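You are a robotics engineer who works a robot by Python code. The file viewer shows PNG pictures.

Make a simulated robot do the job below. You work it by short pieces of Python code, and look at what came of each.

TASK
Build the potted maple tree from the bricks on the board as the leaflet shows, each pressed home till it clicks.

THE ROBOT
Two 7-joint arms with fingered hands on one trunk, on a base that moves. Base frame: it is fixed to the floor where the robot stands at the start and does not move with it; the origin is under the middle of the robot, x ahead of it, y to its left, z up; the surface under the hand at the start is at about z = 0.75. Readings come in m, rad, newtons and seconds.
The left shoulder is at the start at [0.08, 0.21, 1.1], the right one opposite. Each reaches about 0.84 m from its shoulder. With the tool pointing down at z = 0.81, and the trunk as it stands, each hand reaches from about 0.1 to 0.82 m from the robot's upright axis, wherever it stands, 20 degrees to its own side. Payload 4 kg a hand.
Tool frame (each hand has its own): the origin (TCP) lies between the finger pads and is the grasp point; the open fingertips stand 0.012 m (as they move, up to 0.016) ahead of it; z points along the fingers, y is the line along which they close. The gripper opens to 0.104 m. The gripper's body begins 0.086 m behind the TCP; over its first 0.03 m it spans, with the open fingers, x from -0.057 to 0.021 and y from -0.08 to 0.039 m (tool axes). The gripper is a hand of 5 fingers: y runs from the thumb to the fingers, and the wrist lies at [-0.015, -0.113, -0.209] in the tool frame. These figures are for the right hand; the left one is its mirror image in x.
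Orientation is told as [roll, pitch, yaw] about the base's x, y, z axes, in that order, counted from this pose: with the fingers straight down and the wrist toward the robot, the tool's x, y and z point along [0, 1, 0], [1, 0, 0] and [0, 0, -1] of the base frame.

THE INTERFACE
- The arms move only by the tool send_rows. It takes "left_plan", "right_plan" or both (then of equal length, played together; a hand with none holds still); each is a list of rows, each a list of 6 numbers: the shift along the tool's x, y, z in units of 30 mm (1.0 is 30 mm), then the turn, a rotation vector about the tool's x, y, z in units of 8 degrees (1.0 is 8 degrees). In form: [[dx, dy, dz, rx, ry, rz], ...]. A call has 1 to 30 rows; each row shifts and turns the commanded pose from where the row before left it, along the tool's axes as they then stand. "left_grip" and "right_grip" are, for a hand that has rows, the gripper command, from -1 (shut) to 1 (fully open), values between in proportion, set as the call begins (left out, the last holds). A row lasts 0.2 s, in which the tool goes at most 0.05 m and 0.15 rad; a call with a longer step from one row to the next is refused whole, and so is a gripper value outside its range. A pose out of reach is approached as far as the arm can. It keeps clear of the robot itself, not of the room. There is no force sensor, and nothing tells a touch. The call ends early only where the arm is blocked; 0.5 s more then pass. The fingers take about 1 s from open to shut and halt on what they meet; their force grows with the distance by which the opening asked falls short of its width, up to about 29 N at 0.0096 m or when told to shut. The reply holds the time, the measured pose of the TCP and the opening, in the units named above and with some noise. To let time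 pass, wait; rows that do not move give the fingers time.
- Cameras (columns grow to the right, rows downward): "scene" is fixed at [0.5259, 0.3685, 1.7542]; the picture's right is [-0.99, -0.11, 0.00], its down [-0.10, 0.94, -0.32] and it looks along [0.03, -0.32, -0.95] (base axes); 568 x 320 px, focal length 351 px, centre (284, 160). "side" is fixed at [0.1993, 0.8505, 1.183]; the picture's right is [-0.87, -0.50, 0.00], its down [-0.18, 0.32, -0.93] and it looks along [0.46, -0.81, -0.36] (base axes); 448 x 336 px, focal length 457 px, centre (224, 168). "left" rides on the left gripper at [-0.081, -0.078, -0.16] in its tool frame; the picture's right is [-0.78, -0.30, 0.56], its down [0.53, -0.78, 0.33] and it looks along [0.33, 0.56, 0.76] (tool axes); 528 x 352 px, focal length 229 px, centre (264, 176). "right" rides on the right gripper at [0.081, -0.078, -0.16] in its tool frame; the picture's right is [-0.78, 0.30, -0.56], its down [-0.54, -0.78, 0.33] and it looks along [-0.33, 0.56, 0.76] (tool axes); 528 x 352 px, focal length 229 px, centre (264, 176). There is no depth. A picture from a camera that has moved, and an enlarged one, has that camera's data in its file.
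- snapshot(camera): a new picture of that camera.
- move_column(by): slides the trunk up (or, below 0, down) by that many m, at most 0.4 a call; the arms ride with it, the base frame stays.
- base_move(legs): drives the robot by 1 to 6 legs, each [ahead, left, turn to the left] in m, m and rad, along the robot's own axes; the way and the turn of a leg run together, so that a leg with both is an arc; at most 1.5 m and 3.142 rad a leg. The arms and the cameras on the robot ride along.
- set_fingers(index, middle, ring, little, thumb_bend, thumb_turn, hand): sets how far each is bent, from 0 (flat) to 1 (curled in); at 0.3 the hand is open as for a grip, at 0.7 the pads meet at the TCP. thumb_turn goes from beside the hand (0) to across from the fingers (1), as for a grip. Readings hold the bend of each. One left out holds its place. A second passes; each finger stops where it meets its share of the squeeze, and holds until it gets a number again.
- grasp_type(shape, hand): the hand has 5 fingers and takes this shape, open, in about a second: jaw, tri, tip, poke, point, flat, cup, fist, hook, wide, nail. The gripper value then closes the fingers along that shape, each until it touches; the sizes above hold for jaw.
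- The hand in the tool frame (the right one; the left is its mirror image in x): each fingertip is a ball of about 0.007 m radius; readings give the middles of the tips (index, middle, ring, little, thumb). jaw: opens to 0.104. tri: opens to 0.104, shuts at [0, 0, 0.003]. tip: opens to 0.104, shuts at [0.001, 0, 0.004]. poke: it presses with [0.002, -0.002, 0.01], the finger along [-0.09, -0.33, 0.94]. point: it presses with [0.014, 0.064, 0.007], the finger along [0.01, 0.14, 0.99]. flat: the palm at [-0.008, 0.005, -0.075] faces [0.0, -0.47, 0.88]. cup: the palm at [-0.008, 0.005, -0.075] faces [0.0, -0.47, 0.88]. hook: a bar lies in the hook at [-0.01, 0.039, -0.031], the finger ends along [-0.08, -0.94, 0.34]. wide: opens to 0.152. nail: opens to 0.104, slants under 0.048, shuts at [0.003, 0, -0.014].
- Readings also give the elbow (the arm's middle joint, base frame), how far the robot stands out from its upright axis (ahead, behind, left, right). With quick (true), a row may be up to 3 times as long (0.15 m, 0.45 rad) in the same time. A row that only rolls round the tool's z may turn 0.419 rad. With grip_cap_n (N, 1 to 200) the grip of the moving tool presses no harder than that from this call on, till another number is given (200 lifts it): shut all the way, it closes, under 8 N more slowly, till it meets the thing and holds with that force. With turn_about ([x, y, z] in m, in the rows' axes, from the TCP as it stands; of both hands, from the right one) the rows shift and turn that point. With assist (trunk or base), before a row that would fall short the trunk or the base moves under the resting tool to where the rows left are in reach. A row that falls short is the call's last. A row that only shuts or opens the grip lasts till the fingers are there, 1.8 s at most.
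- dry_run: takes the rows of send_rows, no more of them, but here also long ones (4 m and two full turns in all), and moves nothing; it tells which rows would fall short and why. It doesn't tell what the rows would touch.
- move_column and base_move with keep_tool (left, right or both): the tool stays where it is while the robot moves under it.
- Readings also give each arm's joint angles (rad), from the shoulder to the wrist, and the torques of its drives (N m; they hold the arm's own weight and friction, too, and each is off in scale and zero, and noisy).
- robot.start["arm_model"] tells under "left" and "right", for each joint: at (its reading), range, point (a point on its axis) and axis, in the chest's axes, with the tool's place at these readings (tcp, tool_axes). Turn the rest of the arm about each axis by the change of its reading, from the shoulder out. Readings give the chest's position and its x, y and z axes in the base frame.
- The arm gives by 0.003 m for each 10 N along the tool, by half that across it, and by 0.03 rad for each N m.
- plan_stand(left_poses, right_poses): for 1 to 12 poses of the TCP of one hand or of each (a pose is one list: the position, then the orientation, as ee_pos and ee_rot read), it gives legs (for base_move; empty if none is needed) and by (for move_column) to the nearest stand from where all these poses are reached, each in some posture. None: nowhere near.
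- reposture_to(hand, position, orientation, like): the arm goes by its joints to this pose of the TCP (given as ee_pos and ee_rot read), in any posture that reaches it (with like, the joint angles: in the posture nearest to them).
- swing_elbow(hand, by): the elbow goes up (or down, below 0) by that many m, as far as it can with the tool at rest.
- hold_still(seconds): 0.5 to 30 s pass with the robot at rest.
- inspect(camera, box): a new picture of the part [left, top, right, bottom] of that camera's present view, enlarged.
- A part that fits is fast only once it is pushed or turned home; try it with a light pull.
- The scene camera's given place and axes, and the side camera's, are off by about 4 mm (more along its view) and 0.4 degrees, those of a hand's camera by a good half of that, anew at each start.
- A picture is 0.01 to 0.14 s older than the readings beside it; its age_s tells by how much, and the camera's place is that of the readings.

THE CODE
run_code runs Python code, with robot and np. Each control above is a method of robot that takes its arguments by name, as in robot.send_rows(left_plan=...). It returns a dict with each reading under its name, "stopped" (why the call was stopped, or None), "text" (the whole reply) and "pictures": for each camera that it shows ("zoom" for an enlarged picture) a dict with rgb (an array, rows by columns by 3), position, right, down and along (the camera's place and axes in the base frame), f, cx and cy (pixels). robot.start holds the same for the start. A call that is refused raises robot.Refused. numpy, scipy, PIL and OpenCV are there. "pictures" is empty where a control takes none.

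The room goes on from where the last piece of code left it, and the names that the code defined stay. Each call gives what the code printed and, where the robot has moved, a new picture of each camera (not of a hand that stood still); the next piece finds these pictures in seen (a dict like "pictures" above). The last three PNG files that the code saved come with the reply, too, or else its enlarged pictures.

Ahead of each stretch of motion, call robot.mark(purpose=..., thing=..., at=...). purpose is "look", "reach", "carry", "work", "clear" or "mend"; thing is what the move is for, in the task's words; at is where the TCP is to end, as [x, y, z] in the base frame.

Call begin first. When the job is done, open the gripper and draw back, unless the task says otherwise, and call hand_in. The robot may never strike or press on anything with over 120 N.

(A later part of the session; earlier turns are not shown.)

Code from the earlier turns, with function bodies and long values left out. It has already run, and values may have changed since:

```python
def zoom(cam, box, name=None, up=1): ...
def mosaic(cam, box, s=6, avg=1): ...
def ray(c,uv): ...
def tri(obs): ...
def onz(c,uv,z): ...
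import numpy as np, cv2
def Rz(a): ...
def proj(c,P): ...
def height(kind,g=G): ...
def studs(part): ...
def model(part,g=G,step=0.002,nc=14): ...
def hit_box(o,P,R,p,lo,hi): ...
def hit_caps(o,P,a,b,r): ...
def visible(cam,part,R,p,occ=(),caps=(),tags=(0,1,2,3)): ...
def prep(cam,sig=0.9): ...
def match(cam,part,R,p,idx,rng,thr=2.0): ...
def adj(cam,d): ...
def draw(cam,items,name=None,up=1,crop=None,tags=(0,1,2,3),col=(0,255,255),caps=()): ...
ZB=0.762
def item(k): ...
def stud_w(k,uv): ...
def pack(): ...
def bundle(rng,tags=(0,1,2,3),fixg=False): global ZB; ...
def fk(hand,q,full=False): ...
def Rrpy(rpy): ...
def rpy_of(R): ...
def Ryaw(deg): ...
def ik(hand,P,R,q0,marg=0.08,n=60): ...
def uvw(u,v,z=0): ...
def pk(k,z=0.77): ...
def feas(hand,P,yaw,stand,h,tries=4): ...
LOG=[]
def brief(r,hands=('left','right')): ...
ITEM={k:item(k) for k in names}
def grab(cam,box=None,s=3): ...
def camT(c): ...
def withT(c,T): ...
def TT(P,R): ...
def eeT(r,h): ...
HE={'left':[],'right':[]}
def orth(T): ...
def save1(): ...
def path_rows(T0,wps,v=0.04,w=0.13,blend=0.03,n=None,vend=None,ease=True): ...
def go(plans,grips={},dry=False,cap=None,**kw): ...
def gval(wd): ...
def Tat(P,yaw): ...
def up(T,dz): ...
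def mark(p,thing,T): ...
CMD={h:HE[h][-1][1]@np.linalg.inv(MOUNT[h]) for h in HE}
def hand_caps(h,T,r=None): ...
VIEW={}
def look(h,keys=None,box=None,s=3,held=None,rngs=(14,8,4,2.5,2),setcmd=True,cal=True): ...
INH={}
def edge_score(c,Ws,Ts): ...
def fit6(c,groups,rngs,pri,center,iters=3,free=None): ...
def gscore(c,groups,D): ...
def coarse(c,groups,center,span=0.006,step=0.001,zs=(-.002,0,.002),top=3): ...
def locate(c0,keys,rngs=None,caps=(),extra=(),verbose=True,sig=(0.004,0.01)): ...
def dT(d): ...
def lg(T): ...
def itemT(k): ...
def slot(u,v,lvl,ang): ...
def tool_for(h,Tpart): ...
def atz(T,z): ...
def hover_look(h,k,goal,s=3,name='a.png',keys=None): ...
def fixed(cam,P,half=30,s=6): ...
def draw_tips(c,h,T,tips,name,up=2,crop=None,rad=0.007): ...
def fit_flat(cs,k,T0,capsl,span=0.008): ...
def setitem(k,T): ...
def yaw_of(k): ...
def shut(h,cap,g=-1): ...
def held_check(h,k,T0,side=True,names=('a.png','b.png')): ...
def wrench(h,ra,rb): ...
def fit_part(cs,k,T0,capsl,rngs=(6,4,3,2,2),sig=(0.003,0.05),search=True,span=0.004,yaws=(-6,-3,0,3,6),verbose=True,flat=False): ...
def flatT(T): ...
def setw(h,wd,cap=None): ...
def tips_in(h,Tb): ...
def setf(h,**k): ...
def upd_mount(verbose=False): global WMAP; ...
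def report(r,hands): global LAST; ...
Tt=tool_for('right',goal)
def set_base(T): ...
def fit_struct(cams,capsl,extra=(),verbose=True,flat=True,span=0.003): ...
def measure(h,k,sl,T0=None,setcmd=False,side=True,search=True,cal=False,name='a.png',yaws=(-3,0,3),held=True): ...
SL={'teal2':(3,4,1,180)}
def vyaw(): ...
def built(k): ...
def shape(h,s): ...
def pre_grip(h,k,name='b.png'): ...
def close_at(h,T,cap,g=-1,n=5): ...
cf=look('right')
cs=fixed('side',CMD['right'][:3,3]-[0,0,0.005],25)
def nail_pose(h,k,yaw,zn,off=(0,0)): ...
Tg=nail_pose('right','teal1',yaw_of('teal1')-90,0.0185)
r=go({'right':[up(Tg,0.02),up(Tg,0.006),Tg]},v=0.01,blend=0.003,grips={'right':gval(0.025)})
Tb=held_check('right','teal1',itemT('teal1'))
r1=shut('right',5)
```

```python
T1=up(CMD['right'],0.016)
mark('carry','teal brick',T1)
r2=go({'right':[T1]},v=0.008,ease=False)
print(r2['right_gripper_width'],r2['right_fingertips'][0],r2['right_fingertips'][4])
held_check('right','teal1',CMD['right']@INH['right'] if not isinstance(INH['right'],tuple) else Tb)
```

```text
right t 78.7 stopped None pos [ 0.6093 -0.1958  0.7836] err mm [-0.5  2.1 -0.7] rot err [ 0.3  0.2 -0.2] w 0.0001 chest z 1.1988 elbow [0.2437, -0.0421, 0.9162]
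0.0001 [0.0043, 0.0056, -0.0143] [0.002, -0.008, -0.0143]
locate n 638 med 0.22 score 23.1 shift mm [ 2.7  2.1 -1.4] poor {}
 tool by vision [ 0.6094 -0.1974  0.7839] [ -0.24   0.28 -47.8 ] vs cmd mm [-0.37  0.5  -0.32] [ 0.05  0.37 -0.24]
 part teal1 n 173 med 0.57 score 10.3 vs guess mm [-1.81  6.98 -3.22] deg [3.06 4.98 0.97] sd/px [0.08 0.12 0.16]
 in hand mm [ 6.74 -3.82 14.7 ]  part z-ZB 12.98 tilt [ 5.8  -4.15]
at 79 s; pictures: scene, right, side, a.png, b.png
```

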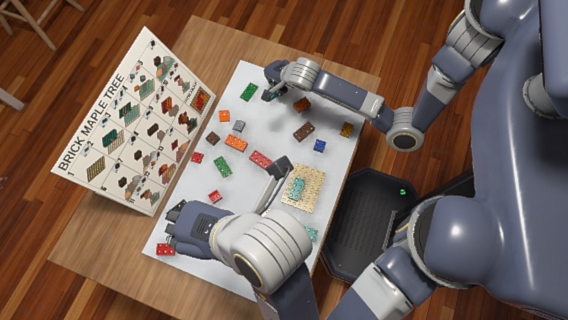

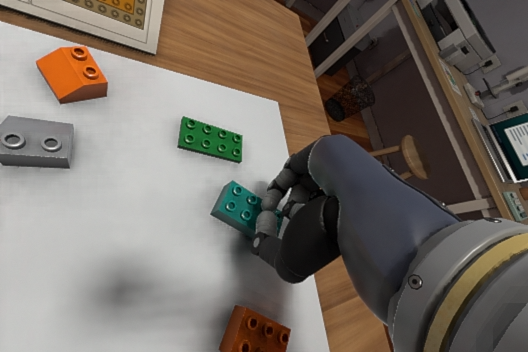

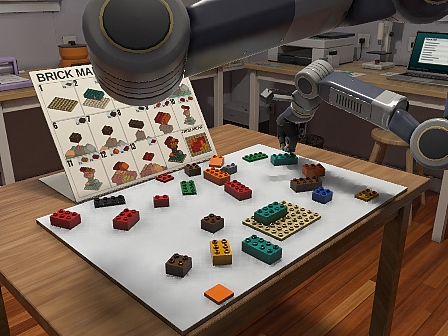

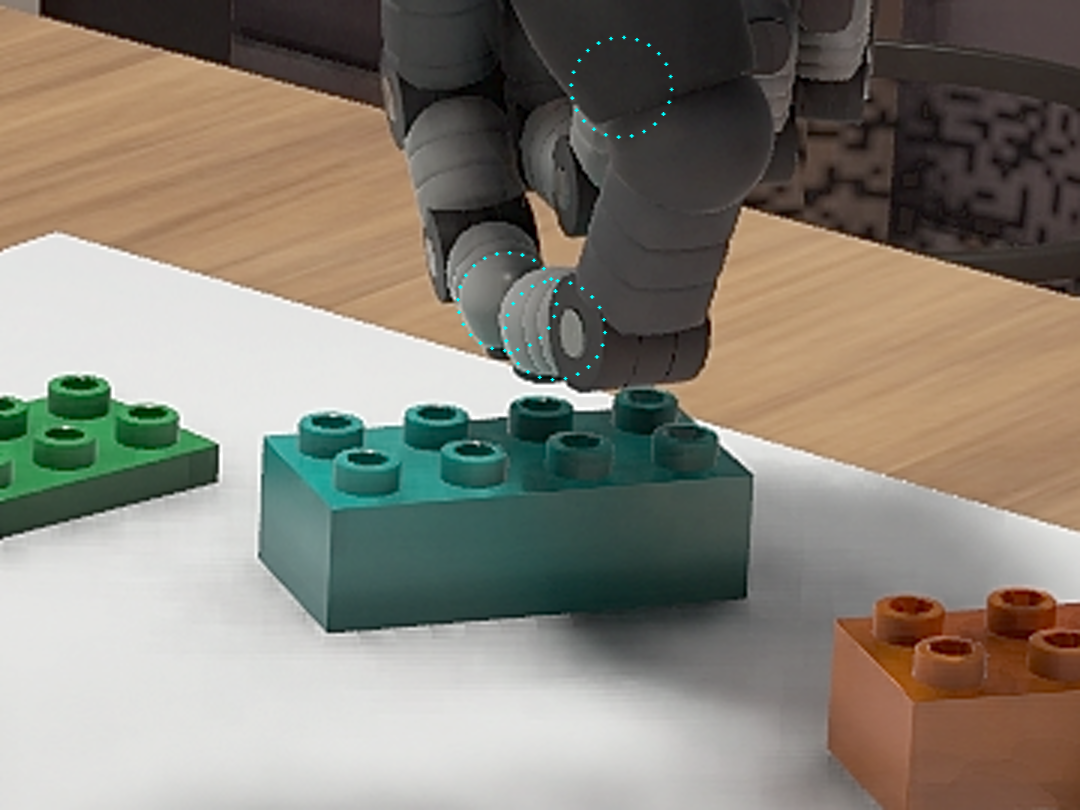

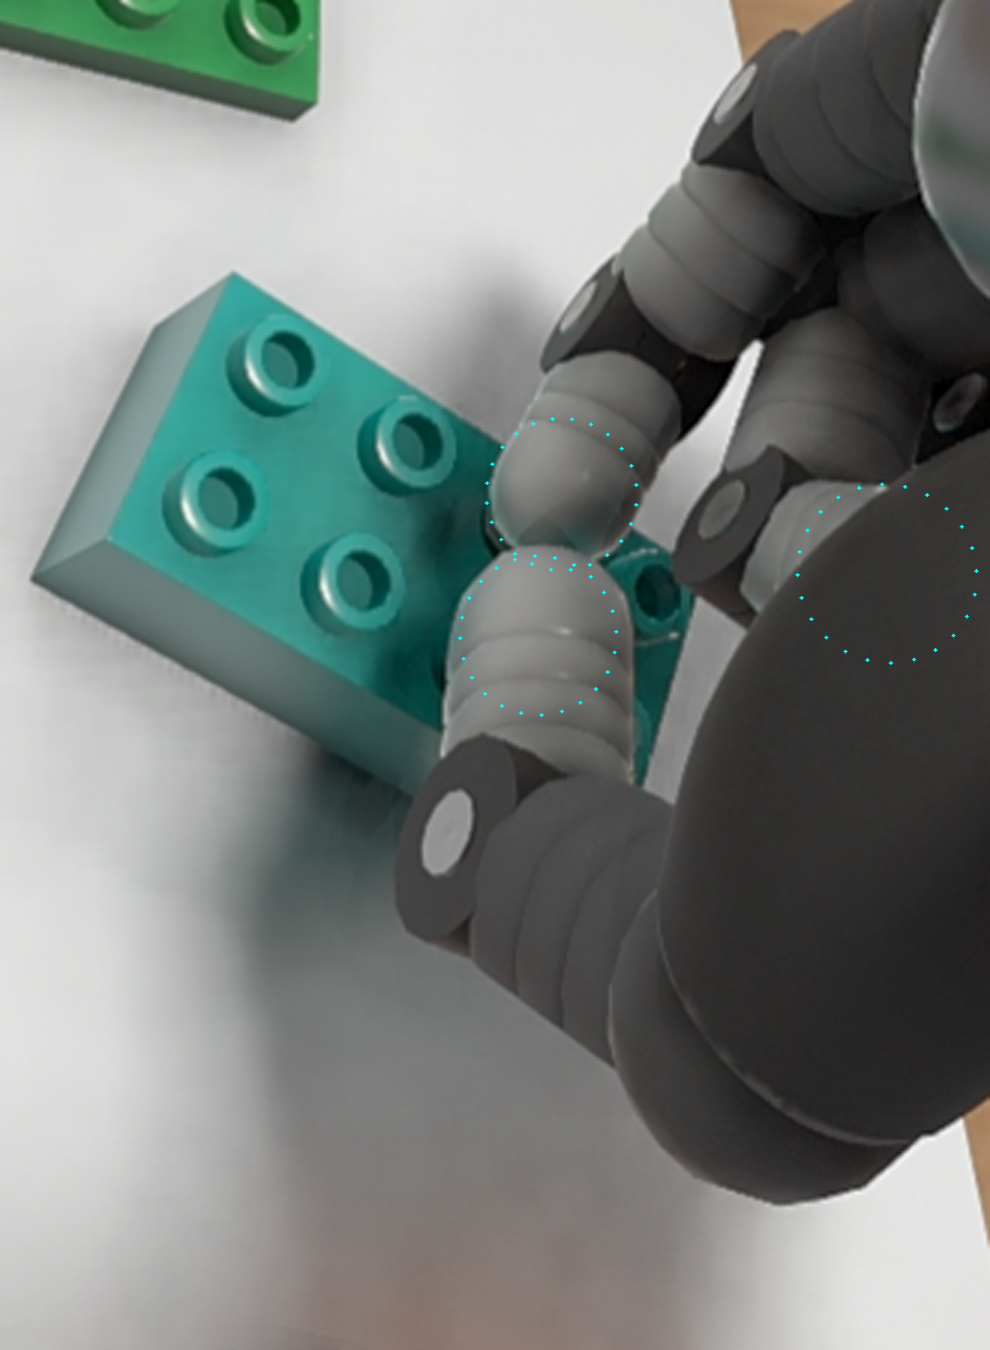

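```python
print(type(LOG),len(LOG), type(LOG[-1]), (list(LOG[-1].keys())[:40] if isinstance(LOG[-1],dict) else [type(x) for x in LOG[-1]]))
for L in LOG:
    r=L if isinstance(L,dict) else [x for x in L if isinstance(x,dict)][0]
    try: print(r['clock'],r['right_shape'],r['right_gripper_width'],r['right_fingertips'][0],r['right_fingertips'][1],r['right_fingertips'][4],r['right_bend'])
    except Exception as e: pass
mark('mend','teal brick',CMD['right'])
r3=setw('right',0.064,5)
print(r3['right_gripper_width'],r3['right_fingertips'],r3['right_bend'])
c=fixed('side',CMD['right'][:3,3]+[0,0,0.02],half=36,s=6)
print(type(c), c.keys() if isinstance(c,dict) else '')
```

```text
_width', 'left_shape', 'left_bend', 'left_fingertips', 'left_joint angles', 'left_joint torques', 'left_elbow', 'right_ee_pos', 'right_ee_rot', 'right_gripper_width', 'right_shape', 'right_bend', 'right_fingertips', 'right_joint angles', 'right_joint torques', 'right_elbow', "right joints allow a turn about the tool's z of", 'trunk travel left (down, up)', 'robot x, y, heading', 'stands out', 'chest position', 'chest axes', 'pictures']
1.8 jaw 0.1034 [0.0048, 0.0584, 0.003] [-0.0107, 0.0594, 0.0042] [0.0004, -0.06, 0.0021] [0.3, 0.3, 0.3, 0.3, 0.3, 0.97]
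3.8 jaw 0.1034 [0.0048, 0.0584, 0.003] [-0.0107, 0.0594, 0.0042] [0.0004, -0.06, 0.0021] [0.3, 0.3, 0.3, 0.3, 0.3, 0.97]
4.7 tri 0.1021 [0.0094, 0.0581, 0.0035] [-0.0094, 0.0591, 0.0047] [0.0004, -0.06, 0.0021] [0.31, 0.3, 0.93, 0.93, 0.3, 0.97]
8.3 tri 0.0819 [0.0081, 0.0478, 0.0037] [-0.0095, 0.0482, 0.0044] [-0.0004, -0.0495, 0.0026] [0.38, 0.39, 0.95, 0.96, 0.39, 0.98]
9.4 tri 0.0819 [0.0081, 0.0478, 0.0037] [-0.0095, 0.0482, 0.0044] [-0.0004, -0.0495, 0.0026] [0.38, 0.39, 0.95, 0.96, 0.39, 0.98]
10.9 tri 0.0551 [0.0093, 0.0343, 0.004] [-0.0096, 0.0336, 0.0036] [-0.0001, -0.038, 0.0035] [0.49, 0.49, 0.95, 0.96, 0.48, 1.0]
13.6 tri 0.0055 [0.0082, 0.0032, 0.0037] [-0.0091, 0.0028, 0.0039] [-0.0002, -0.0188, 0.003] [0.71, 0.71, 0.95, 0.96, 0.62, 1.0]
16.3 tri 0.0818 [0.0075, 0.0461, 0.0037] [-0.0083, 0.0467, 0.0044] [0.0006, -0.0484, 0.0027] [0.39, 0.39, 0.95, 0.96, 0.38, 0.99]
17.8 tri 0.058 [0.0092, 0.0318, 0.0034] [-0.008, 0.0327, 0.004] [-0.0001, -0.0412, 0.0033] [0.51, 0.5, 0.95, 0.96, 0.44, 0.99]
18.9 tri 0.049 [0.009, 0.0161, 0.0039] [-0.0082, 0.0277, 0.0043] [0.0003, -0.0424, 0.0033] [0.63, 0.54, 0.95, 0.96, 0.45, 0.99]
21.8 tri 0.0806 [0.0088, 0.0459, 0.0038] [-0.0084, 0.046, 0.004] [0.0001, -0.0474, 0.0029] [0.4, 0.4, 0.95, 0.96, 0.39, 0.99]
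23.1 tri 0.0808 [0.0088, 0.0459, 0.0038] [-0.0084, 0.046, 0.004] [0.0001, -0.0474, 0.0029] [0.4, 0.4, 0.95, 0.96, 0.39, 0.99]
24.6 tri 0.0565 [0.0089, 0.0326, 0.0046] [-0.008, 0.0324, 0.0048] [-0.0001, -0.0398, 0.0034] [0.5, 0.51, 0.95, 0.96, 0.45, 0.99]
25.6 tri 0.0542 [0.0094, 0.0257, 0.0042] [-0.0081, 0.0299, 0.0039] [0.0002, -0.0454, 0.0023] [0.56, 0.53, 0.95, 0.96, 0.44, 0.99]
26.5 tri 0.0516 [0.0094, 0.0257, 0.0042] [-0.0086, 0.0294, 0.0046] [-0.0014, -0.0434, 0.0021] [0.55, 0.54, 0.99, 1.0, 0.47, 1.0]
27.6 tri 0.0745 [0.0083, 0.0434, 0.0037] [-0.0067, 0.0436, 0.0036] [-0.0002, -0.0445, 0.0027] [0.42, 0.41, 0.95, 0.96, 0.41, 0.99]
28.3 tri 0.0748 [0.0083, 0.0434, 0.0037] [-0.0067, 0.0436, 0.0036] [-0.0002, -0.0445, 0.0027] [0.42, 0.41, 0.95, 0.96, 0.41, 0.99]
29.3 tri 0.0638 [0.009, 0.0381, 0.0039] [-0.0082, 0.0378, 0.0036] [0.0002, -0.0398, 0.0027] [0.46, 0.46, 0.95, 0.96, 0.45, 0.99]
30.2 tri 0.056 [0.0076, 0.0369, 0.0039] [-0.0071, 0.0359, 0.004] [0.0001, -0.0344, 0.003] [0.47, 0.48, 0.98, 0.99, 0.49, 1.0]
30.9 tri 0.058 [0.0089, 0.0369, 0.0031] [-0.0096, 0.0374, 0.0041] [0.0003, -0.0371, 0.0031] [0.47, 0.47, 0.97, 0.98, 0.49, 1.0]
32.0 tri 0.0708 [0.0077, 0.0434, 0.0033] [-0.0083, 0.0413, 0.0044] [-0.0001, -0.0428, 0.0037] [0.43, 0.43, 0.95, 0.96, 0.43, 0.99]
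33.1 tri 0.0561 [0.0085, 0.0347, 0.0037] [-0.0088, 0.0331, 0.0038] [0.0001, -0.0381, 0.0033] [0.49, 0.49, 0.95, 0.96, 0.47, 1.0]
34.0 fingers 0.0637 [0.0075, 0.0367, 0.0049] [-0.0099, 0.0371, 0.0034] [-0.0008, -0.0411, 0.0029] [0.47, 0.47, 0.95, 0.96, 0.45, 0.99]
34.7 fingers 0.0637 [0.0064, 0.0371, 0.0041] [-0.0106, 0.0373, 0.0043] [-0.0008, -0.0411, 0.0029] [0.47, 0.46, 0.95, 0.96, 0.45, 0.99]
35.4 fingers 0.0637 [0.0064, 0.0371, 0.0041] [-0.0106, 0.0376, 0.004] [-0.0008, -0.0411, 0.0029] [0.47, 0.46, 0.95, 0.96, 0.45, 0.99]
36.5 fingers 0.0611 [0.0062, 0.0358, 0.0038] [-0.0104, 0.0365, 0.0055] [-0.0001, -0.0402, 0.0028] [0.48, 0.48, 0.95, 0.96, 0.45, 0.99]
39.9 tri 0.075 [0.009, 0.0459, 0.0037] [-0.0081, 0.044, 0.0042] [0.0003, -0.0453, 0.0028] [0.41, 0.41, 0.95, 0.96, 0.42, 0.99]
40.8 jaw 0.0986 [0.0058, 0.0574, 0.0032] [-0.0103, 0.0598, 0.0043] [0.0004, -0.059, 0.0025] [0.3, 0.3, 0.37, 0.4, 0.34, 0.98]
42.5 jaw 0.0397 [0.0059, 0.027, 0.0036] [-0.0108, 0.0285, 0.0041] [-0.0004, -0.0266, 0.003] [0.54, 0.54, 0.54, 0.54, 0.54, 1.0]
43.8 jaw 0.0412 [0.0059, 0.0285, 0.0037] [-0.0096, 0.0278, 0.0044] [-0.001, -0.0281, 0.003] [0.54, 0.54, 0.54, 0.54, 0.53, 1.0]
44.9 jaw 0.0173 [0.0059, 0.0156, 0.005] [-0.0114, 0.0153, 0.0057] [0.0, -0.0221, 0.004] [0.62, 0.63, 0.63, 0.64, 0.61, 1.0]
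45.6 jaw 0.0161 [0.0064, 0.0155, 0.0036] [-0.0113, 0.0133, 0.0055] [0.0004, -0.022, 0.0033] [0.63, 0.65, 0.68, 0.69, 0.6, 1.0]
46.2 jaw 0.0157 [0.0064, 0.0155, 0.0036] [-0.0117, 0.013, 0.0045] [0.0019, -0.0222, 0.0046] [0.64, 0.65, 0.69, 0.7, 0.61, 1.0]
46.9 jaw 0.0157 [0.0064, 0.0155, 0.0036] [-0.011, 0.0131, 0.005] [0.0018, -0.0218, 0.0024] [0.64, 0.65, 0.69, 0.7, 0.61, 1.0]
48.4 jaw 0.0157 [0.0064, 0.0155, 0.0036] [-0.011, 0.0131, 0.005] [0.0018, -0.0218, 0.0024] [0.64, 0.65, 0.69, 0.7, 0.61, 1.0]
51.1 jaw 0.0157 [0.0064, 0.0155, 0.0036] [-0.011, 0.0131, 0.005] [0.0018, -0.0218, 0.0024] [0.64, 0.65, 0.69, 0.7, 0.61, 1.0]
52.4 jaw 0.0151 [0.0054, 0.0134, 0.004] [-0.011, 0.0131, 0.005] [0.0017, -0.0164, 0.0033] [0.65, 0.64, 0.69, 0.7, 0.62, 1.0]
53.0 jaw 0.0139 [0.0047, 0.0061, 0.0017] [-0.0112, 0.0117, 0.0046] [0.0018, -0.0113, 0.0002] [0.71, 0.66, 0.7, 0.7, 0.63, 1.0]
54.6 jaw 0.0428 [0.0057, 0.0281, 0.0042] [-0.0107, 0.0275, 0.0036] [0.0002, -0.0298, 0.0033] [0.54, 0.54, 0.54, 0.54, 0.53, 1.0]
56.0 jaw 0.0432 [0.0057, 0.0281, 0.0042] [-0.0107, 0.0275, 0.0036] [0.0009, -0.0286, 0.0031] [0.54, 0.54, 0.54, 0.54, 0.53, 1.0]
58.1 jaw 0.0045 [0.0063, 0.0067, 0.0032] [-0.0107, 0.0075, 0.0039] [-0.0003, -0.006, 0.0023] [0.71, 0.7, 0.68, 0.68, 0.68, 1.0]
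59.4 jaw 0.005 [0.0063, 0.0067, 0.0032] [-0.0109, 0.0082, 0.0019] [-0.0011, -0.0082, 0.0014] [0.71, 0.7, 0.68, 0.68, 0.69, 1.0]
60.1 jaw 0.004 [0.005, 0.0052, 0.0029] [-0.0117, 0.0066, 0.0019] [-0.0015, -0.0088, 0.0038] [0.71, 0.71, 0.71, 0.71, 0.69, 1.0]
61.4 jaw 0.0047 [0.0065, 0.0094, 0.004] [-0.0113, 0.0086, 0.0041] [-0.0003, -0.0106, 0.0028] [0.68, 0.69, 0.68, 0.68, 0.68, 1.0]
62.3 tri 0.0994 [0.0088, 0.0554, 0.0043] [-0.0091, 0.0537, 0.0059] [-0.0001, -0.0573, 0.002] [0.33, 0.34, 0.93, 0.94, 0.32, 0.97]
65.3 tri 0.0786 [0.0093, 0.0456, 0.0044] [-0.0082, 0.0458, 0.0042] [0.0002, -0.0483, 0.0029] [0.4, 0.4, 0.95, 0.96, 0.4, 0.98]
67.0 tri 0.0481 [0.0093, 0.0317, 0.0035] [-0.0084, 0.0295, 0.0046] [0.0006, -0.0314, 0.0029] [0.51, 0.52, 0.95, 0.96, 0.51, 1.0]
68.1 tri 0.0309 [0.0077, 0.0167, 0.0033] [-0.0092, 0.0198, 0.0024] [0.001, -0.0144, 0.0004] [0.64, 0.61, 0.98, 0.99, 0.6, 1.0]
72.0 tri 0.059 [0.0081, 0.0371, 0.0036] [-0.009, 0.0374, 0.0036] [0.0003, -0.0388, 0.0032] [0.47, 0.47, 0.95, 0.96, 0.48, 1.0]
72.9 nail 0.1018 [-0.0002, 0.0565, 0.003] [-0.0089, -0.004, -0.0423] [-0.0002, -0.0587, 0.0019] [0.31, 0.9, 0.95, 0.96, 0.3, 0.97]
75.0 nail 0.0342 [0.002, 0.0227, -0.0143] [-0.0091, -0.0039, -0.0484] [0.0015, -0.0256, -0.0151] [0.7, 0.93, 0.96, 0.97, 0.48, 1.0]
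76.5 nail 0.0245 [0.0034, 0.0199, -0.0132] [-0.0093, -0.0039, -0.0474] [0.0019, -0.0203, -0.0149] [0.71, 0.93, 0.95, 0.96, 0.5, 1.0]
77.8 nail 0.013 [0.0031, 0.0116, -0.0147] [-0.0082, -0.0042, -0.0529] [0.0032, -0.014, -0.0174] [0.74, 0.97, 0.99, 0.99, 0.5, 1.0]
78.7 nail 0.0001 [0.0043, 0.0056, -0.0143] [-0.0075, -0.0046, -0.0485] [0.002, -0.008, -0.0143] [0.76, 0.94, 0.95, 0.96, 0.5, 1.0]
right t 79.5 stopped None pos [ 0.6093 -0.1958  0.7835] err mm [-0.5  2.1 -0.8] rot err [ 0.3  0.2 -0.3] w 0.0625 chest z 1.1988 elbow [0.2437, -0.0421, 0.9162]
[[-0.0001, 0.0383, -0.0022], [-0.0075, -0.0046, -0.0485], [-0.001, -0.0384, -0.0032]] [0.48, 0.93, 0.95, 0.96, 0.38, 1.0] [-0.31, 8.05, -1.47, 4.79, -0.27, 0.59, -0.05]
0.0625 [[-0.0001, 0.0383, -0.0022], [-0.0075, -0.0046, -0.0485], [-0.0253, -0.0072, -0.0552], [-0.0359, -0.0079, -0.0608], [-0.001, -0.0384, -0.0032]] [0.48, 0.93, 0.95, 0.96, 0.38, 1.0]
<class 'dict'> dict_keys(['position', 'right', 'down', 'along', 'f', 'cx', 'cy', 'age_s', 'rgb', '_g'])
at 80 s; pictures: scene, right, side, 941_zoom.png, 942_zoom.png, 943_zoom.png
```

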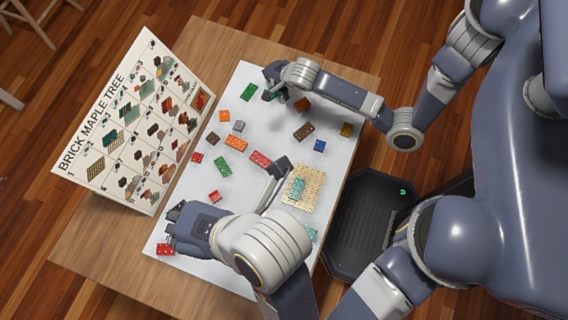

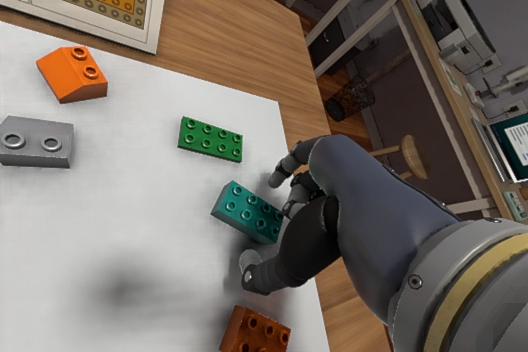

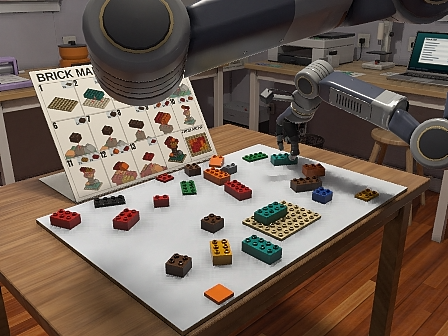

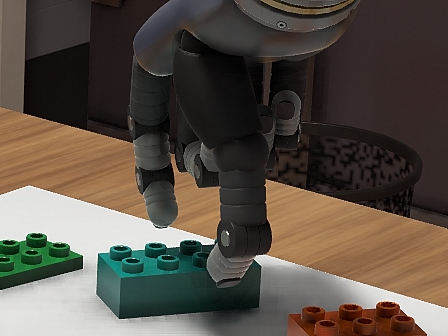

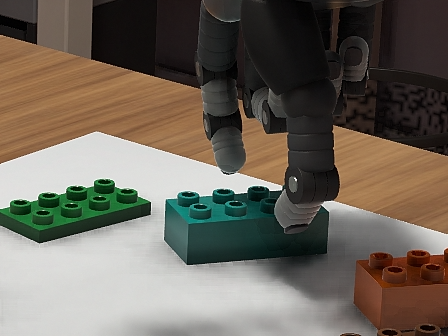

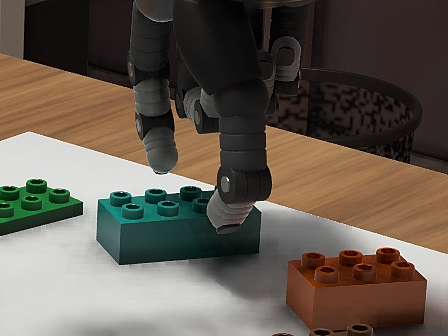

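```python
from PIL import Image
cr=look('right',setcmd=True)
print(type(cr), cr.keys() if isinstance(cr,dict) else [type(x) for x in cr])
z=robot.inspect(camera='right',box=[200,130,350,310])['pictures']['zoom']
print(z['rgb'].shape)
Image.fromarray(z['rgb']).resize((z['rgb'].shape[1]*3,z['rgb'].shape[0]*3),Image.LANCZOS).save('a.png')
Image.fromarray(c['rgb']).resize((c['rgb'].shape[1]*3,c['rgb'].shape[0]*3),Image.LANCZOS).save('b.png')
print(c['rgb'].shape,c['f'],c['cx'],c['cy'])
```

```text
locate n 712 med 0.23 score 18.9 shift mm [ 2.8  2.1 -1.3] poor {'teal1': 1.43}
 tool by vision [ 0.6094 -0.1974  0.7839] [ -0.26   0.31 -47.82] vs cmd mm [-0.38  0.56 -0.38] [ 0.06  0.4  -0.26]
<class 'dict'> dict_keys(['position', 'right', 'down', 'along', 'f', 'cx', 'cy', 'age_s', 'rgb', '_g'])
(352, 528, 3)
(390, 516, 3) 2740.2 -114.0 330.0
at 80 s; pictures: a.png, b.png
```

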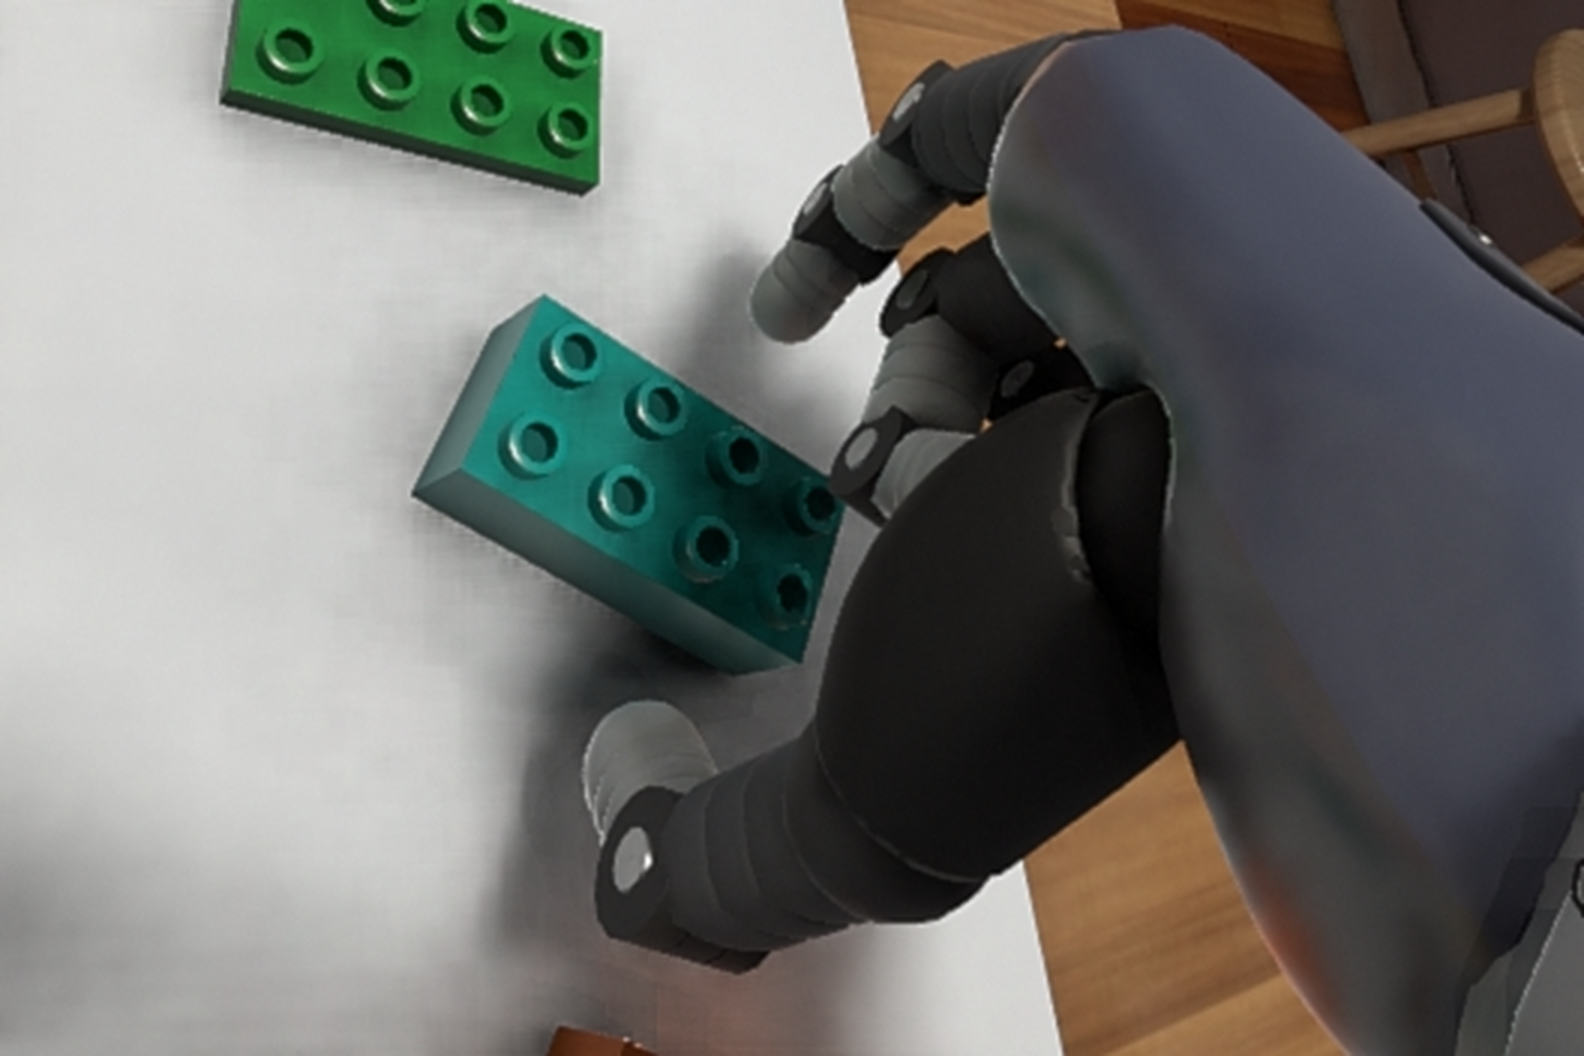

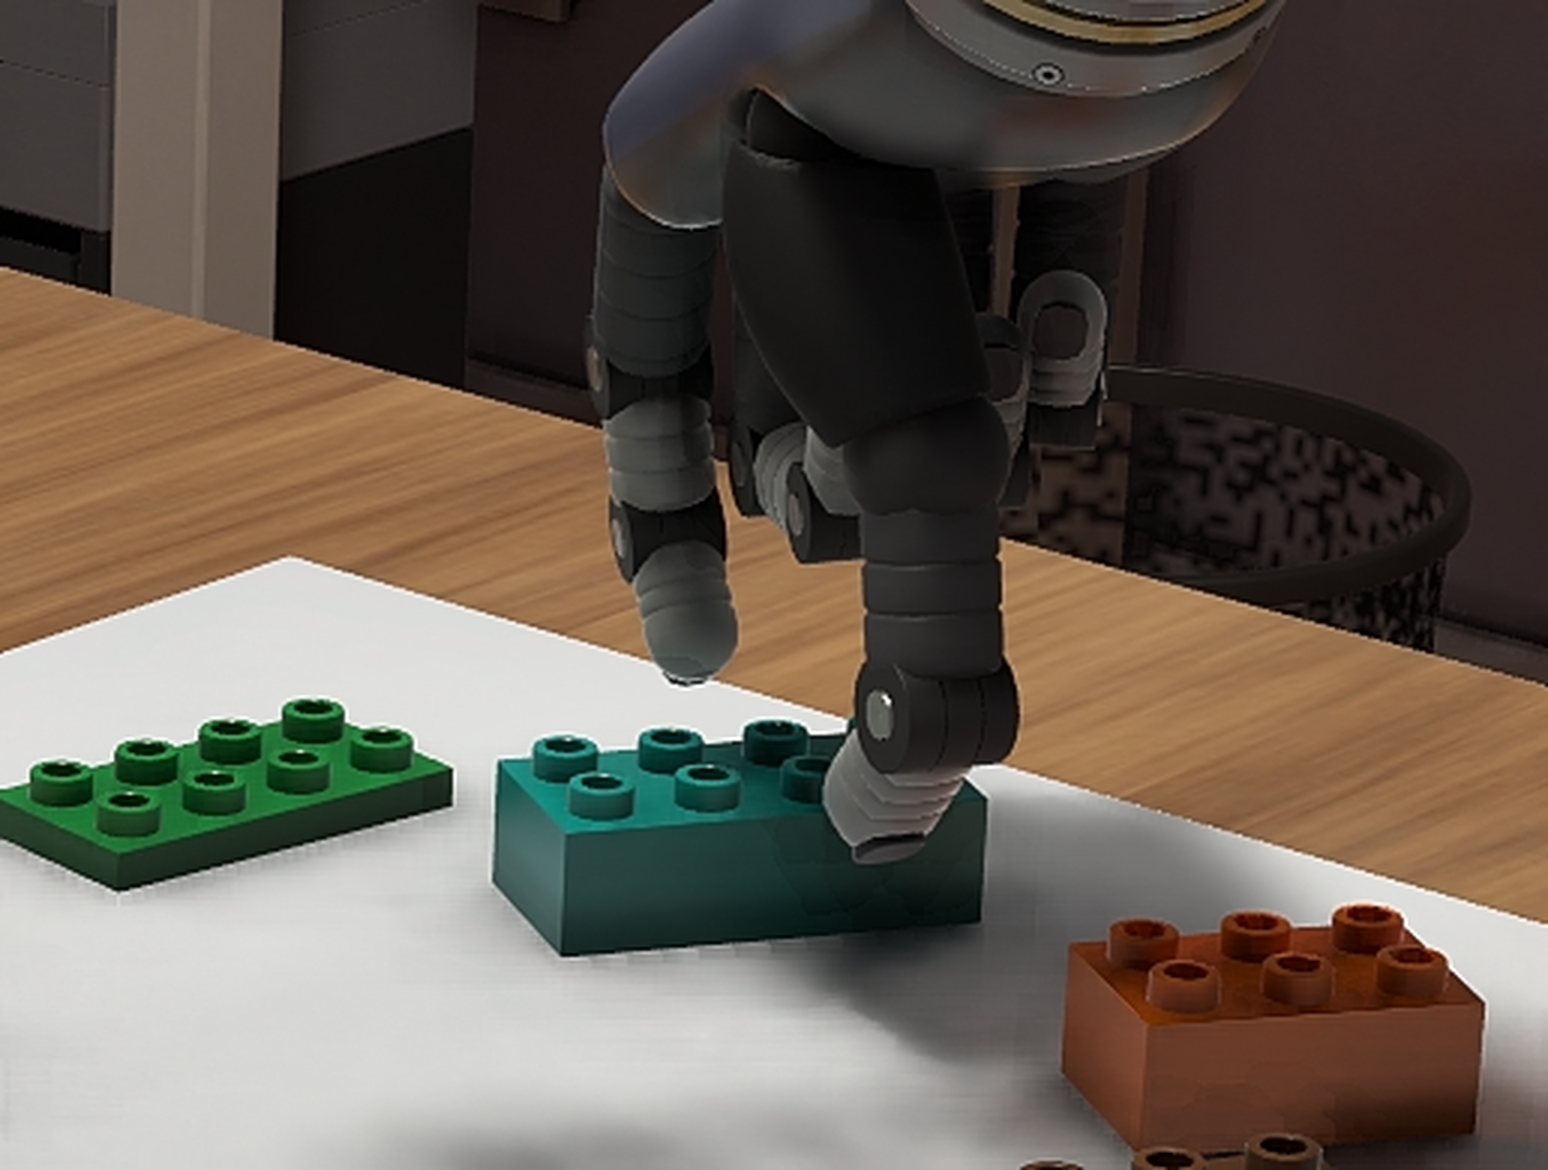

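```python
def ray(cam,px,intr=None):
    k=intr or cam
    d=np.array(cam['along'])+np.array(cam['right'])*(px[0]-k['cx'])/k['f']+np.array(cam['down'])*(px[1]-k['cy'])/k['f']
    return np.array(cam['position']),d/np.linalg.norm(d)
def tri2(*rays):
    A=np.zeros((3,3));b=np.zeros(3)
    for o,d in rays:
        M=np.eye(3)-np.outer(d,d);A+=M;b+=M@o
    P=np.linalg.solve(A,b)
    return P,[np.linalg.norm((np.eye(3)-np.outer(d,d))@(P-o))*1e3 for o,d in rays]
print(HE.keys() if isinstance(HE,dict) else HE, type(VIEW), (VIEW.keys() if isinstance(VIEW,dict) else len(VIEW)))
Ti=np.linalg.inv(CMD['right'])
for nm,a,b in [('iDIP',(815,203),(620,540)),('iPIP',(907,103),(597,370)),('tIP',(632,858),(880,716)),('itip',(792,302),(692,638)),('ttip',(637,755),(877,812))]:
    P,e=tri2(ray(cr,np.array(a)/3,z),ray(c,np.array(b)/3))
    print(nm,np.round((Ti@np.r_[P,1])[:3]*1e3,1),np.round(e,2))
Tb=fit_part([cr,c],'teal1',itemT('teal1'),[[],[]],flat=True)
print(Tb)
```

```text
dict_keys(['left', 'right']) <class 'dict'> dict_keys(['right'])
iDIP [  7.9  48.2 -14.1] [0.05 0.05]
iPIP [ 11.3  52.5 -39.1] [0.31 0.31]
tIP [  5.7 -53.5 -20.7] [0.08 0.08]
itip [-0.7 39.1 -1.1] [0.05 0.05]
ttip [ -1.  -37.4  -0.6] [0.01 0.01]
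 part teal1 n 492 med 0.18 score 22.4 vs guess mm [ 4.84 -2.44 -0.  ] deg [-0.    0.   -0.03] sd/px [0.03 0.03 0.  ]
[[ 0.7383 -0.6744  0.      0.6153]
 [ 0.6744  0.7383  0.     -0.1984]
 [-0.     -0.      1.      0.7563]
 [ 0.      0.      0.      1.    ]]
at 80 s; pictures: none, as the robot has not moved
```

```python
setitem('teal1',Tb)
def tip_pose(h,k,yaw,ztcp,off=(0,0),offb=(0,0)):
    # tool over the part's centre; off in tool x,y; offb in the part's x,y
    Tb=itemT(k); P=(Tb@np.r_[offb[0],offb[1],0,1])[:3]
    T=Tat([P[0],P[1],Tb[2,3]+ztcp],yaw)
    T[:3,3]+=T[:3,0]*off[0]+T[:3,1]*off[1]
    return T
yb=yaw_of('teal1'); print(yb)
Tg=tip_pose('right','teal1',yb,0.010,off=(0.0005,0))
C=CMD['right'].copy()
W1=up(Tat(C[:3,3],-42),0.014); W2=up(Tat(Tg[:3,3],yb-6),0.034); W3=up(Tg,0.022)
mark('mend','teal brick',Tg)
r=go({'right':[W1,W2,W3]},grips={'right':gval(0.0725)})
cr=look('right')
pre_grip('right','teal1')
```

```text
42.411323064432864
right t 82.8 stopped None pos [ 0.6158 -0.1984  0.7897] err mm [ 0.8 -0.4  1.4] rot err [-0.  -0.5  0.1] w 0.0719 chest z 1.1986 elbow [0.3174, -0.0879, 0.9299]
locate n 1976 med 0.29 score 22.9 shift mm [ 1.  -2.5  1.2] poor {}
 tool by vision [ 0.6156 -0.1979  0.7892] [-0.27 -0.42 42.49] vs cmd mm [0.62 0.12 0.89] [ 0.08 -0.49  0.07]
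locate n 1779 med 0.3 score 23.0 shift mm [ 0.6 -2.5  0.9] poor {'orange23': 0.71}
 tool by vision [ 0.6156 -0.1978  0.7891] [-0.28 -0.44 42.47] vs cmd mm [-0.02  0.07 -0.1 ] [ 0.01 -0.02 -0.01]
 part teal1 n 459 med 0.17 score 23.3 vs guess mm [-0.11  0.1   0.  ] deg [-0.    0.   -0.02] sd/px [0.03 0.03 0.  ]
 part in hand mm [ 0.1 -0.8 32.8]
 tips in part frame mm [[43.5, 0.7, 28.5], [-4.4, -7.2, 81.3], [-45.3, -0.4, 29.1]]
at 83 s; pictures: scene, right, side, 984_zoom.png, 985_zoom.png, 988_zoom.png
```

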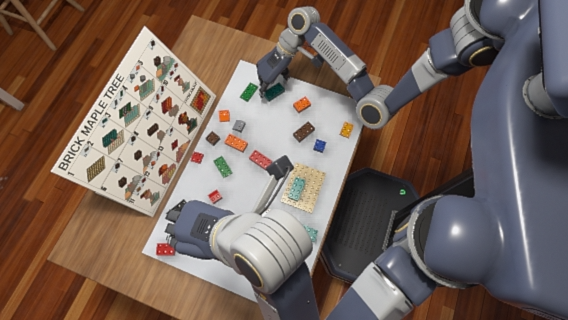

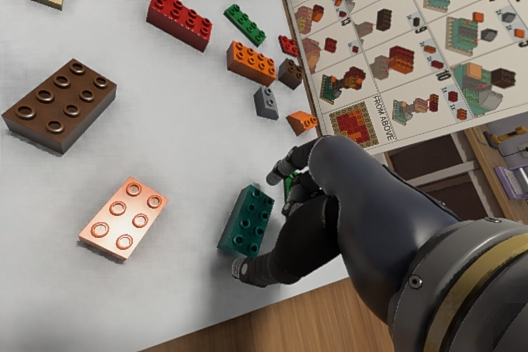

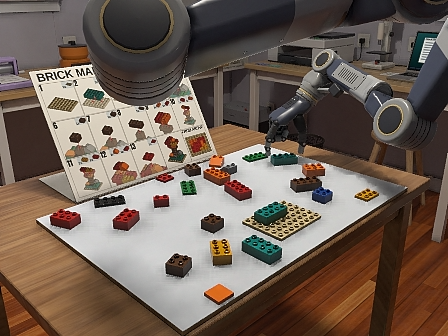

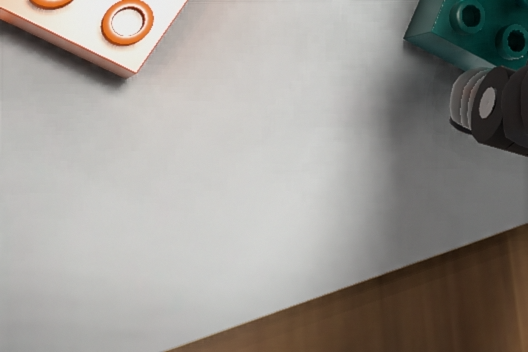

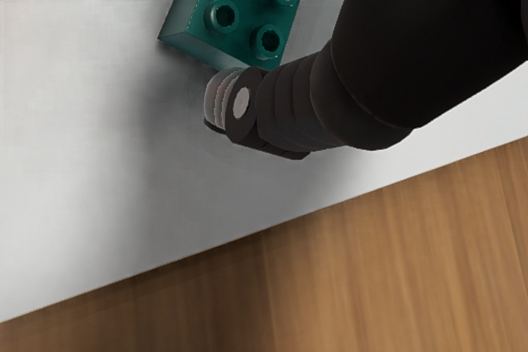

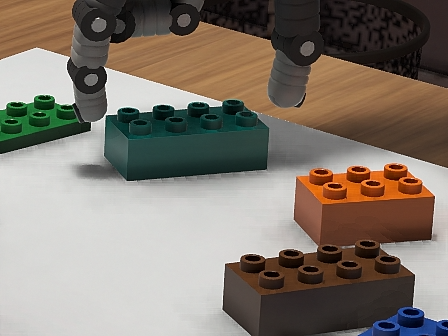

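```python
Tb=itemT('teal1')
Tg=tip_pose('right','teal1',yaw_of('teal1'),0.010,off=(0.0,0))
mark('reach','teal brick',Tg)
r0=go({'right':[Tg]},grips={'right':gval(0.069)},v=0.01)
print(r0['right_fingertips'][0],r0['right_fingertips'][4])
r1=shut('right',4)
held_check('right','teal1',Tb)
tips_in('right',CMD['right']@INH['right'])
```

```text
right t 84.0 stopped None pos [ 0.6153 -0.1996  0.7657] err mm [ 0.1 -1.3 -0.6] rot err [-0.1  0.2  0.1] w 0.069 chest z 1.1986 elbow [0.3104, -0.0923, 0.929]
[0.0, 0.0404, 0.0008] [-0.0011, -0.0429, 0.0008]
right t 85.1 stopped None pos [ 0.6154 -0.1997  0.7656] err mm [ 0.2 -1.4 -0.7] rot err [-0.1  0.2  0.1] w 0.0591 chest z 1.1982 elbow [0.3104, -0.0923, 0.929]
[[-0.0006, 0.037, -0.0074], [-0.0082, -0.0039, -0.0503], [0.0002, -0.0367, -0.0057]] [0.51, 0.96, 0.98, 0.99, 0.39, 1.0]
locate n 1540 med 0.3 score 22.9 shift mm [ 1.6 -2.6 -0.6] poor {'green1': 1.55, 'orange23': 0.79}
 tool by vision [ 0.6152 -0.1989  0.7652] [ 0.15  0.17 42.45] vs cmd mm [ 0.   -0.56 -1.09] [-0.    0.23  0.06]
 part teal1 n 351 med 0.33 score 18.6 vs guess mm [-1.25  0.02  5.05] deg [ 1.46  2.65 -0.21] sd/px [0.06 0.04 0.05]
 in hand mm [ 1.26 -0.53  3.87]  part z-ZB 5.05 tilt [ 2.64 -1.46]
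 tips in part frame mm [[37.0, -1.6, 10.7], [-4.3, -7.5, 53.4], [-36.6, -1.3, 8.1]]
at 85 s; pictures: scene, right, side, a.png, b.png
```

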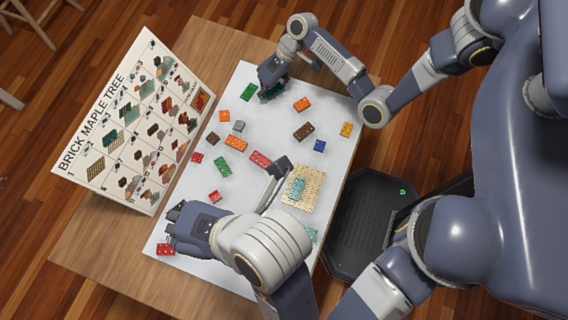

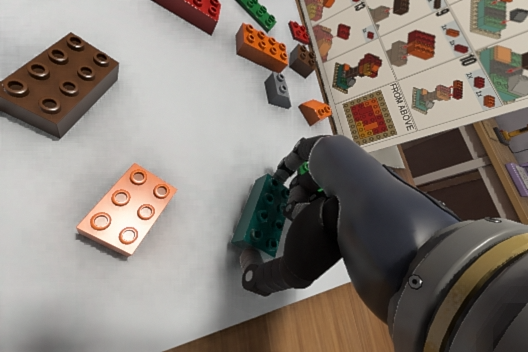

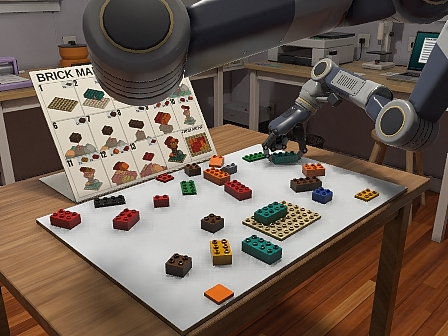

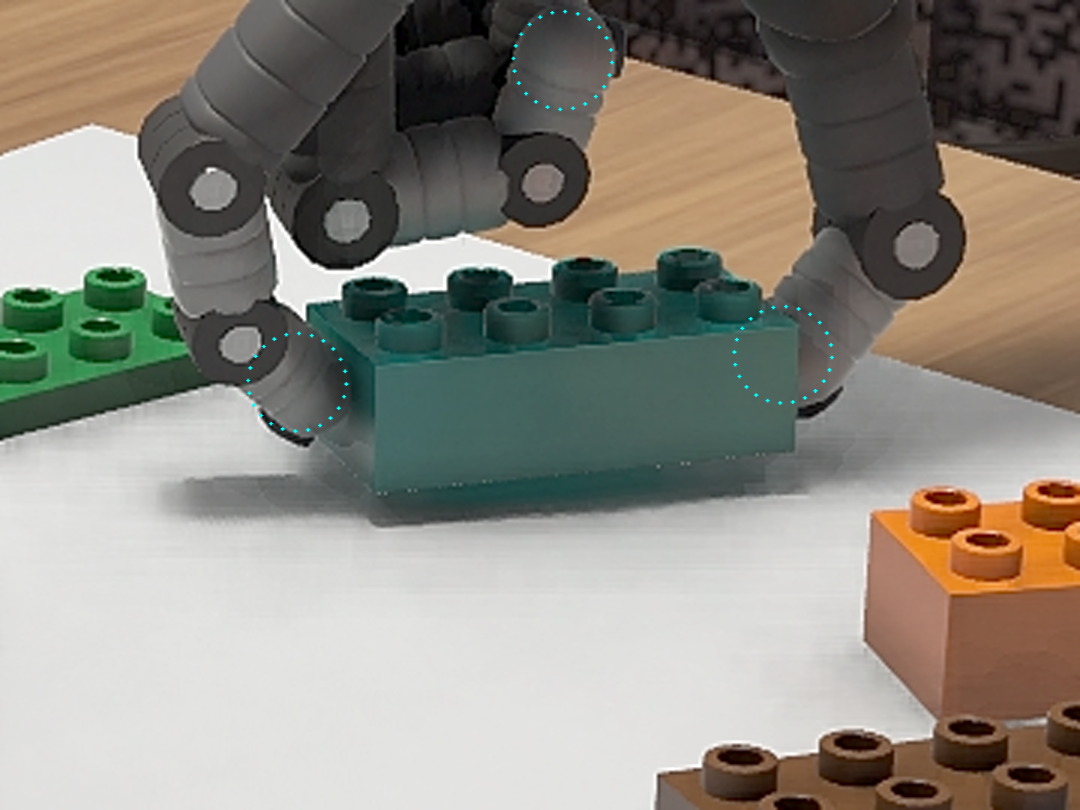

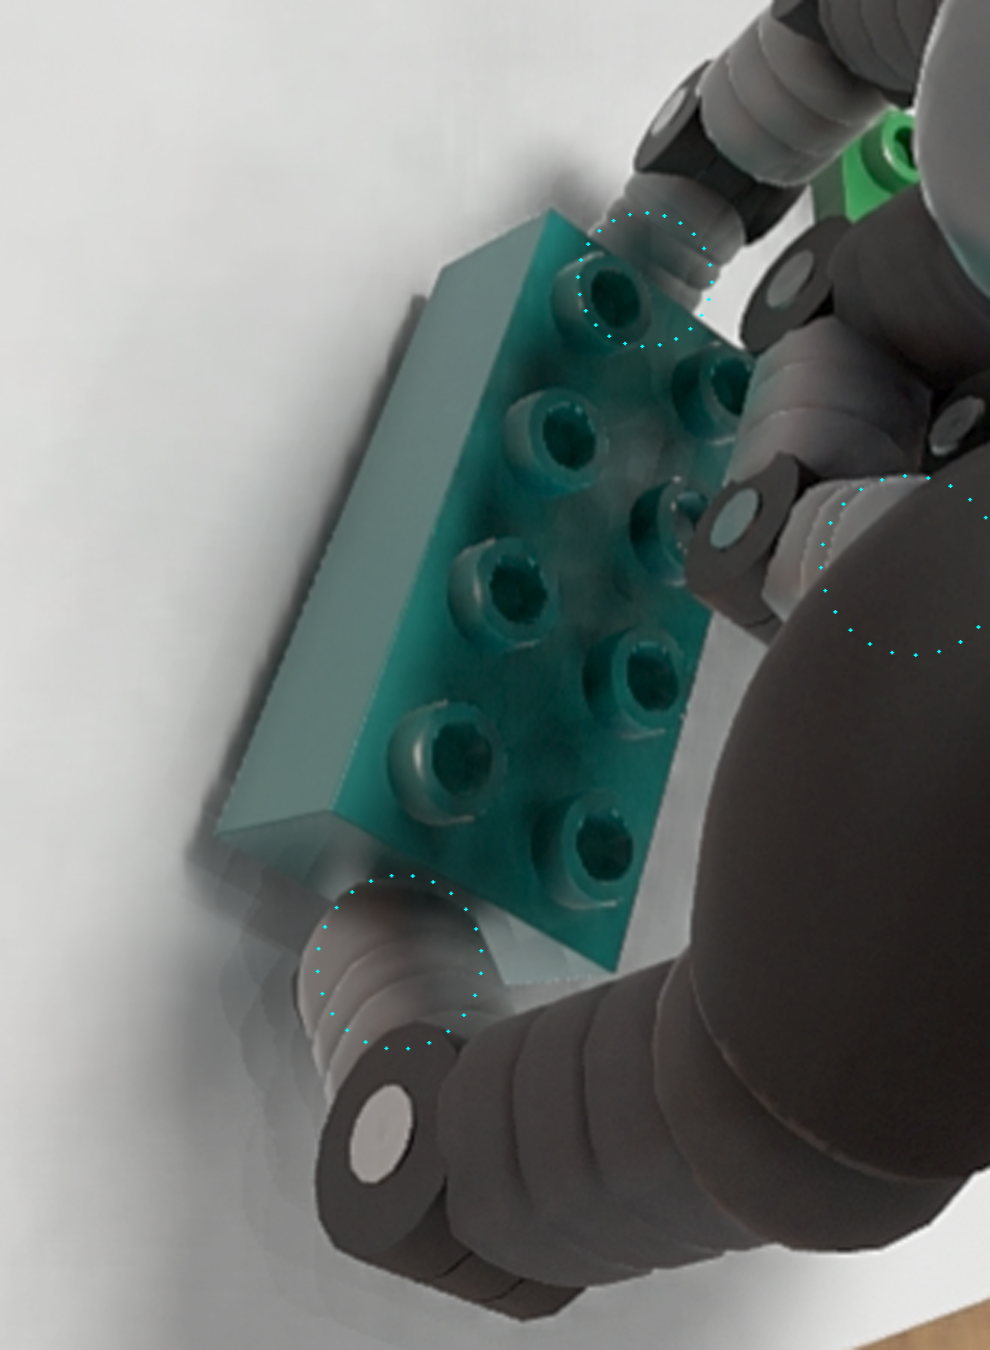

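```python
del ITEM['teal1']
Tgoal=slot(*SL['teal1']); print(np.round(Tgoal,4), np.round(INH['right'],4))
def best_goal(h,k,sym=2):
    Tg_=slot(*SL[k]); best=None
    return Tg_
Tt=tool_for('right',up(Tgoal,0.032)); print(np.round(Tt[:3,3],4),rpy_of(Tt))
```

```text
[[ 0.2595 -0.9657 -0.      0.4822]
 [ 0.9657  0.2595  0.      0.1206]
 [-0.     -0.      1.      0.7627]
 [ 0.      0.      0.      1.    ]] [[-0.0044  0.9989 -0.0473  0.0013]
 [ 0.9999  0.005   0.0139 -0.0005]
 [ 0.0141 -0.0473 -0.9988  0.0039]
 [ 0.      0.      0.      1.    ]]
Traceback (most recent call last):
  File "code61", line 6, in <module>
    Tt=tool_for('right',up(Tgoal,0.032)); print(np.round(Tt[:3,3],4),rpy_of(Tt))
                                                                     ~~~~~~^^^^
  File "code10", line 22, in rpy_of
    def rpy_of(R): return Ro.from_matrix(R@R0.T).as_euler('xyz')
                                         ~^~~~~
ValueError: matmul: Input operand 1 has a mismatch in its core dimension 0, with gufunc signature (n?,k),(k,m?)->(n?,m?) (size 3 is different from 4)
at 85 s; pictures: none, as the robot has not moved
```

```python
print(np.round(Tt[:3,3],4),np.degrees(rpy_of(Tt[:3,:3])))
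C=CMD['right'].copy()
W1=up(C,0.055)
W2=Tt.copy(); W2[2,3]=W1[2,3]+0.005
mark('carry','teal brick',tool_for('right',up(Tgoal,0.003)))
r=go({'right':[W1,W2,Tt]})
print(r['right_gripper_width'])
measure('right','teal1',SL['teal1'],setcmd=True)
tips_in('right',CMD['right']@INH['right'])
```

```text
[0.4834 0.1208 0.7986] [-2.7131 -0.7961 75.2486]
right t 88.1 stopped None pos [0.483  0.1205 0.7975] err mm [-0.3 -0.2 -1.1] rot err [-0.1  0.5  0.1] w 0.0581 chest z 1.1985 elbow [0.1938, -0.093, 0.8996]
0.0581
locate n 770 med 0.22 score 23.9 shift mm [ 1.7 -2.8 -1.4] poor {}
 tool by vision [0.4828 0.1208 0.7972] [-2.19 -0.43 75.27] vs cmd mm [-0.6   0.08 -1.41] [-0.22  0.6   0.03]
 base n 1298 med 0.2 score 21.2 moved mm [0.06 0.02 0.  ] deg [0.   0.   0.01]
 part teal1 n 334 med 0.28 score 21.5 vs guess mm [ 0.31 -0.68  1.07] deg [-0.28 -0.12  1.01] sd/px [0.04 0.04 0.05]
 => part in goal frame mm [-0.72  0.22 31.67] deg [0.34 0.61 1.02] in hand [ 0.8 -1.1  2.8]
 tips in part frame mm [[36.8, -1.3, 10.3], [-2.9, -5.5, 58.7], [-37.1, -0.4, 8.8]]
at 88 s; pictures: scene, right, side, a.png
```

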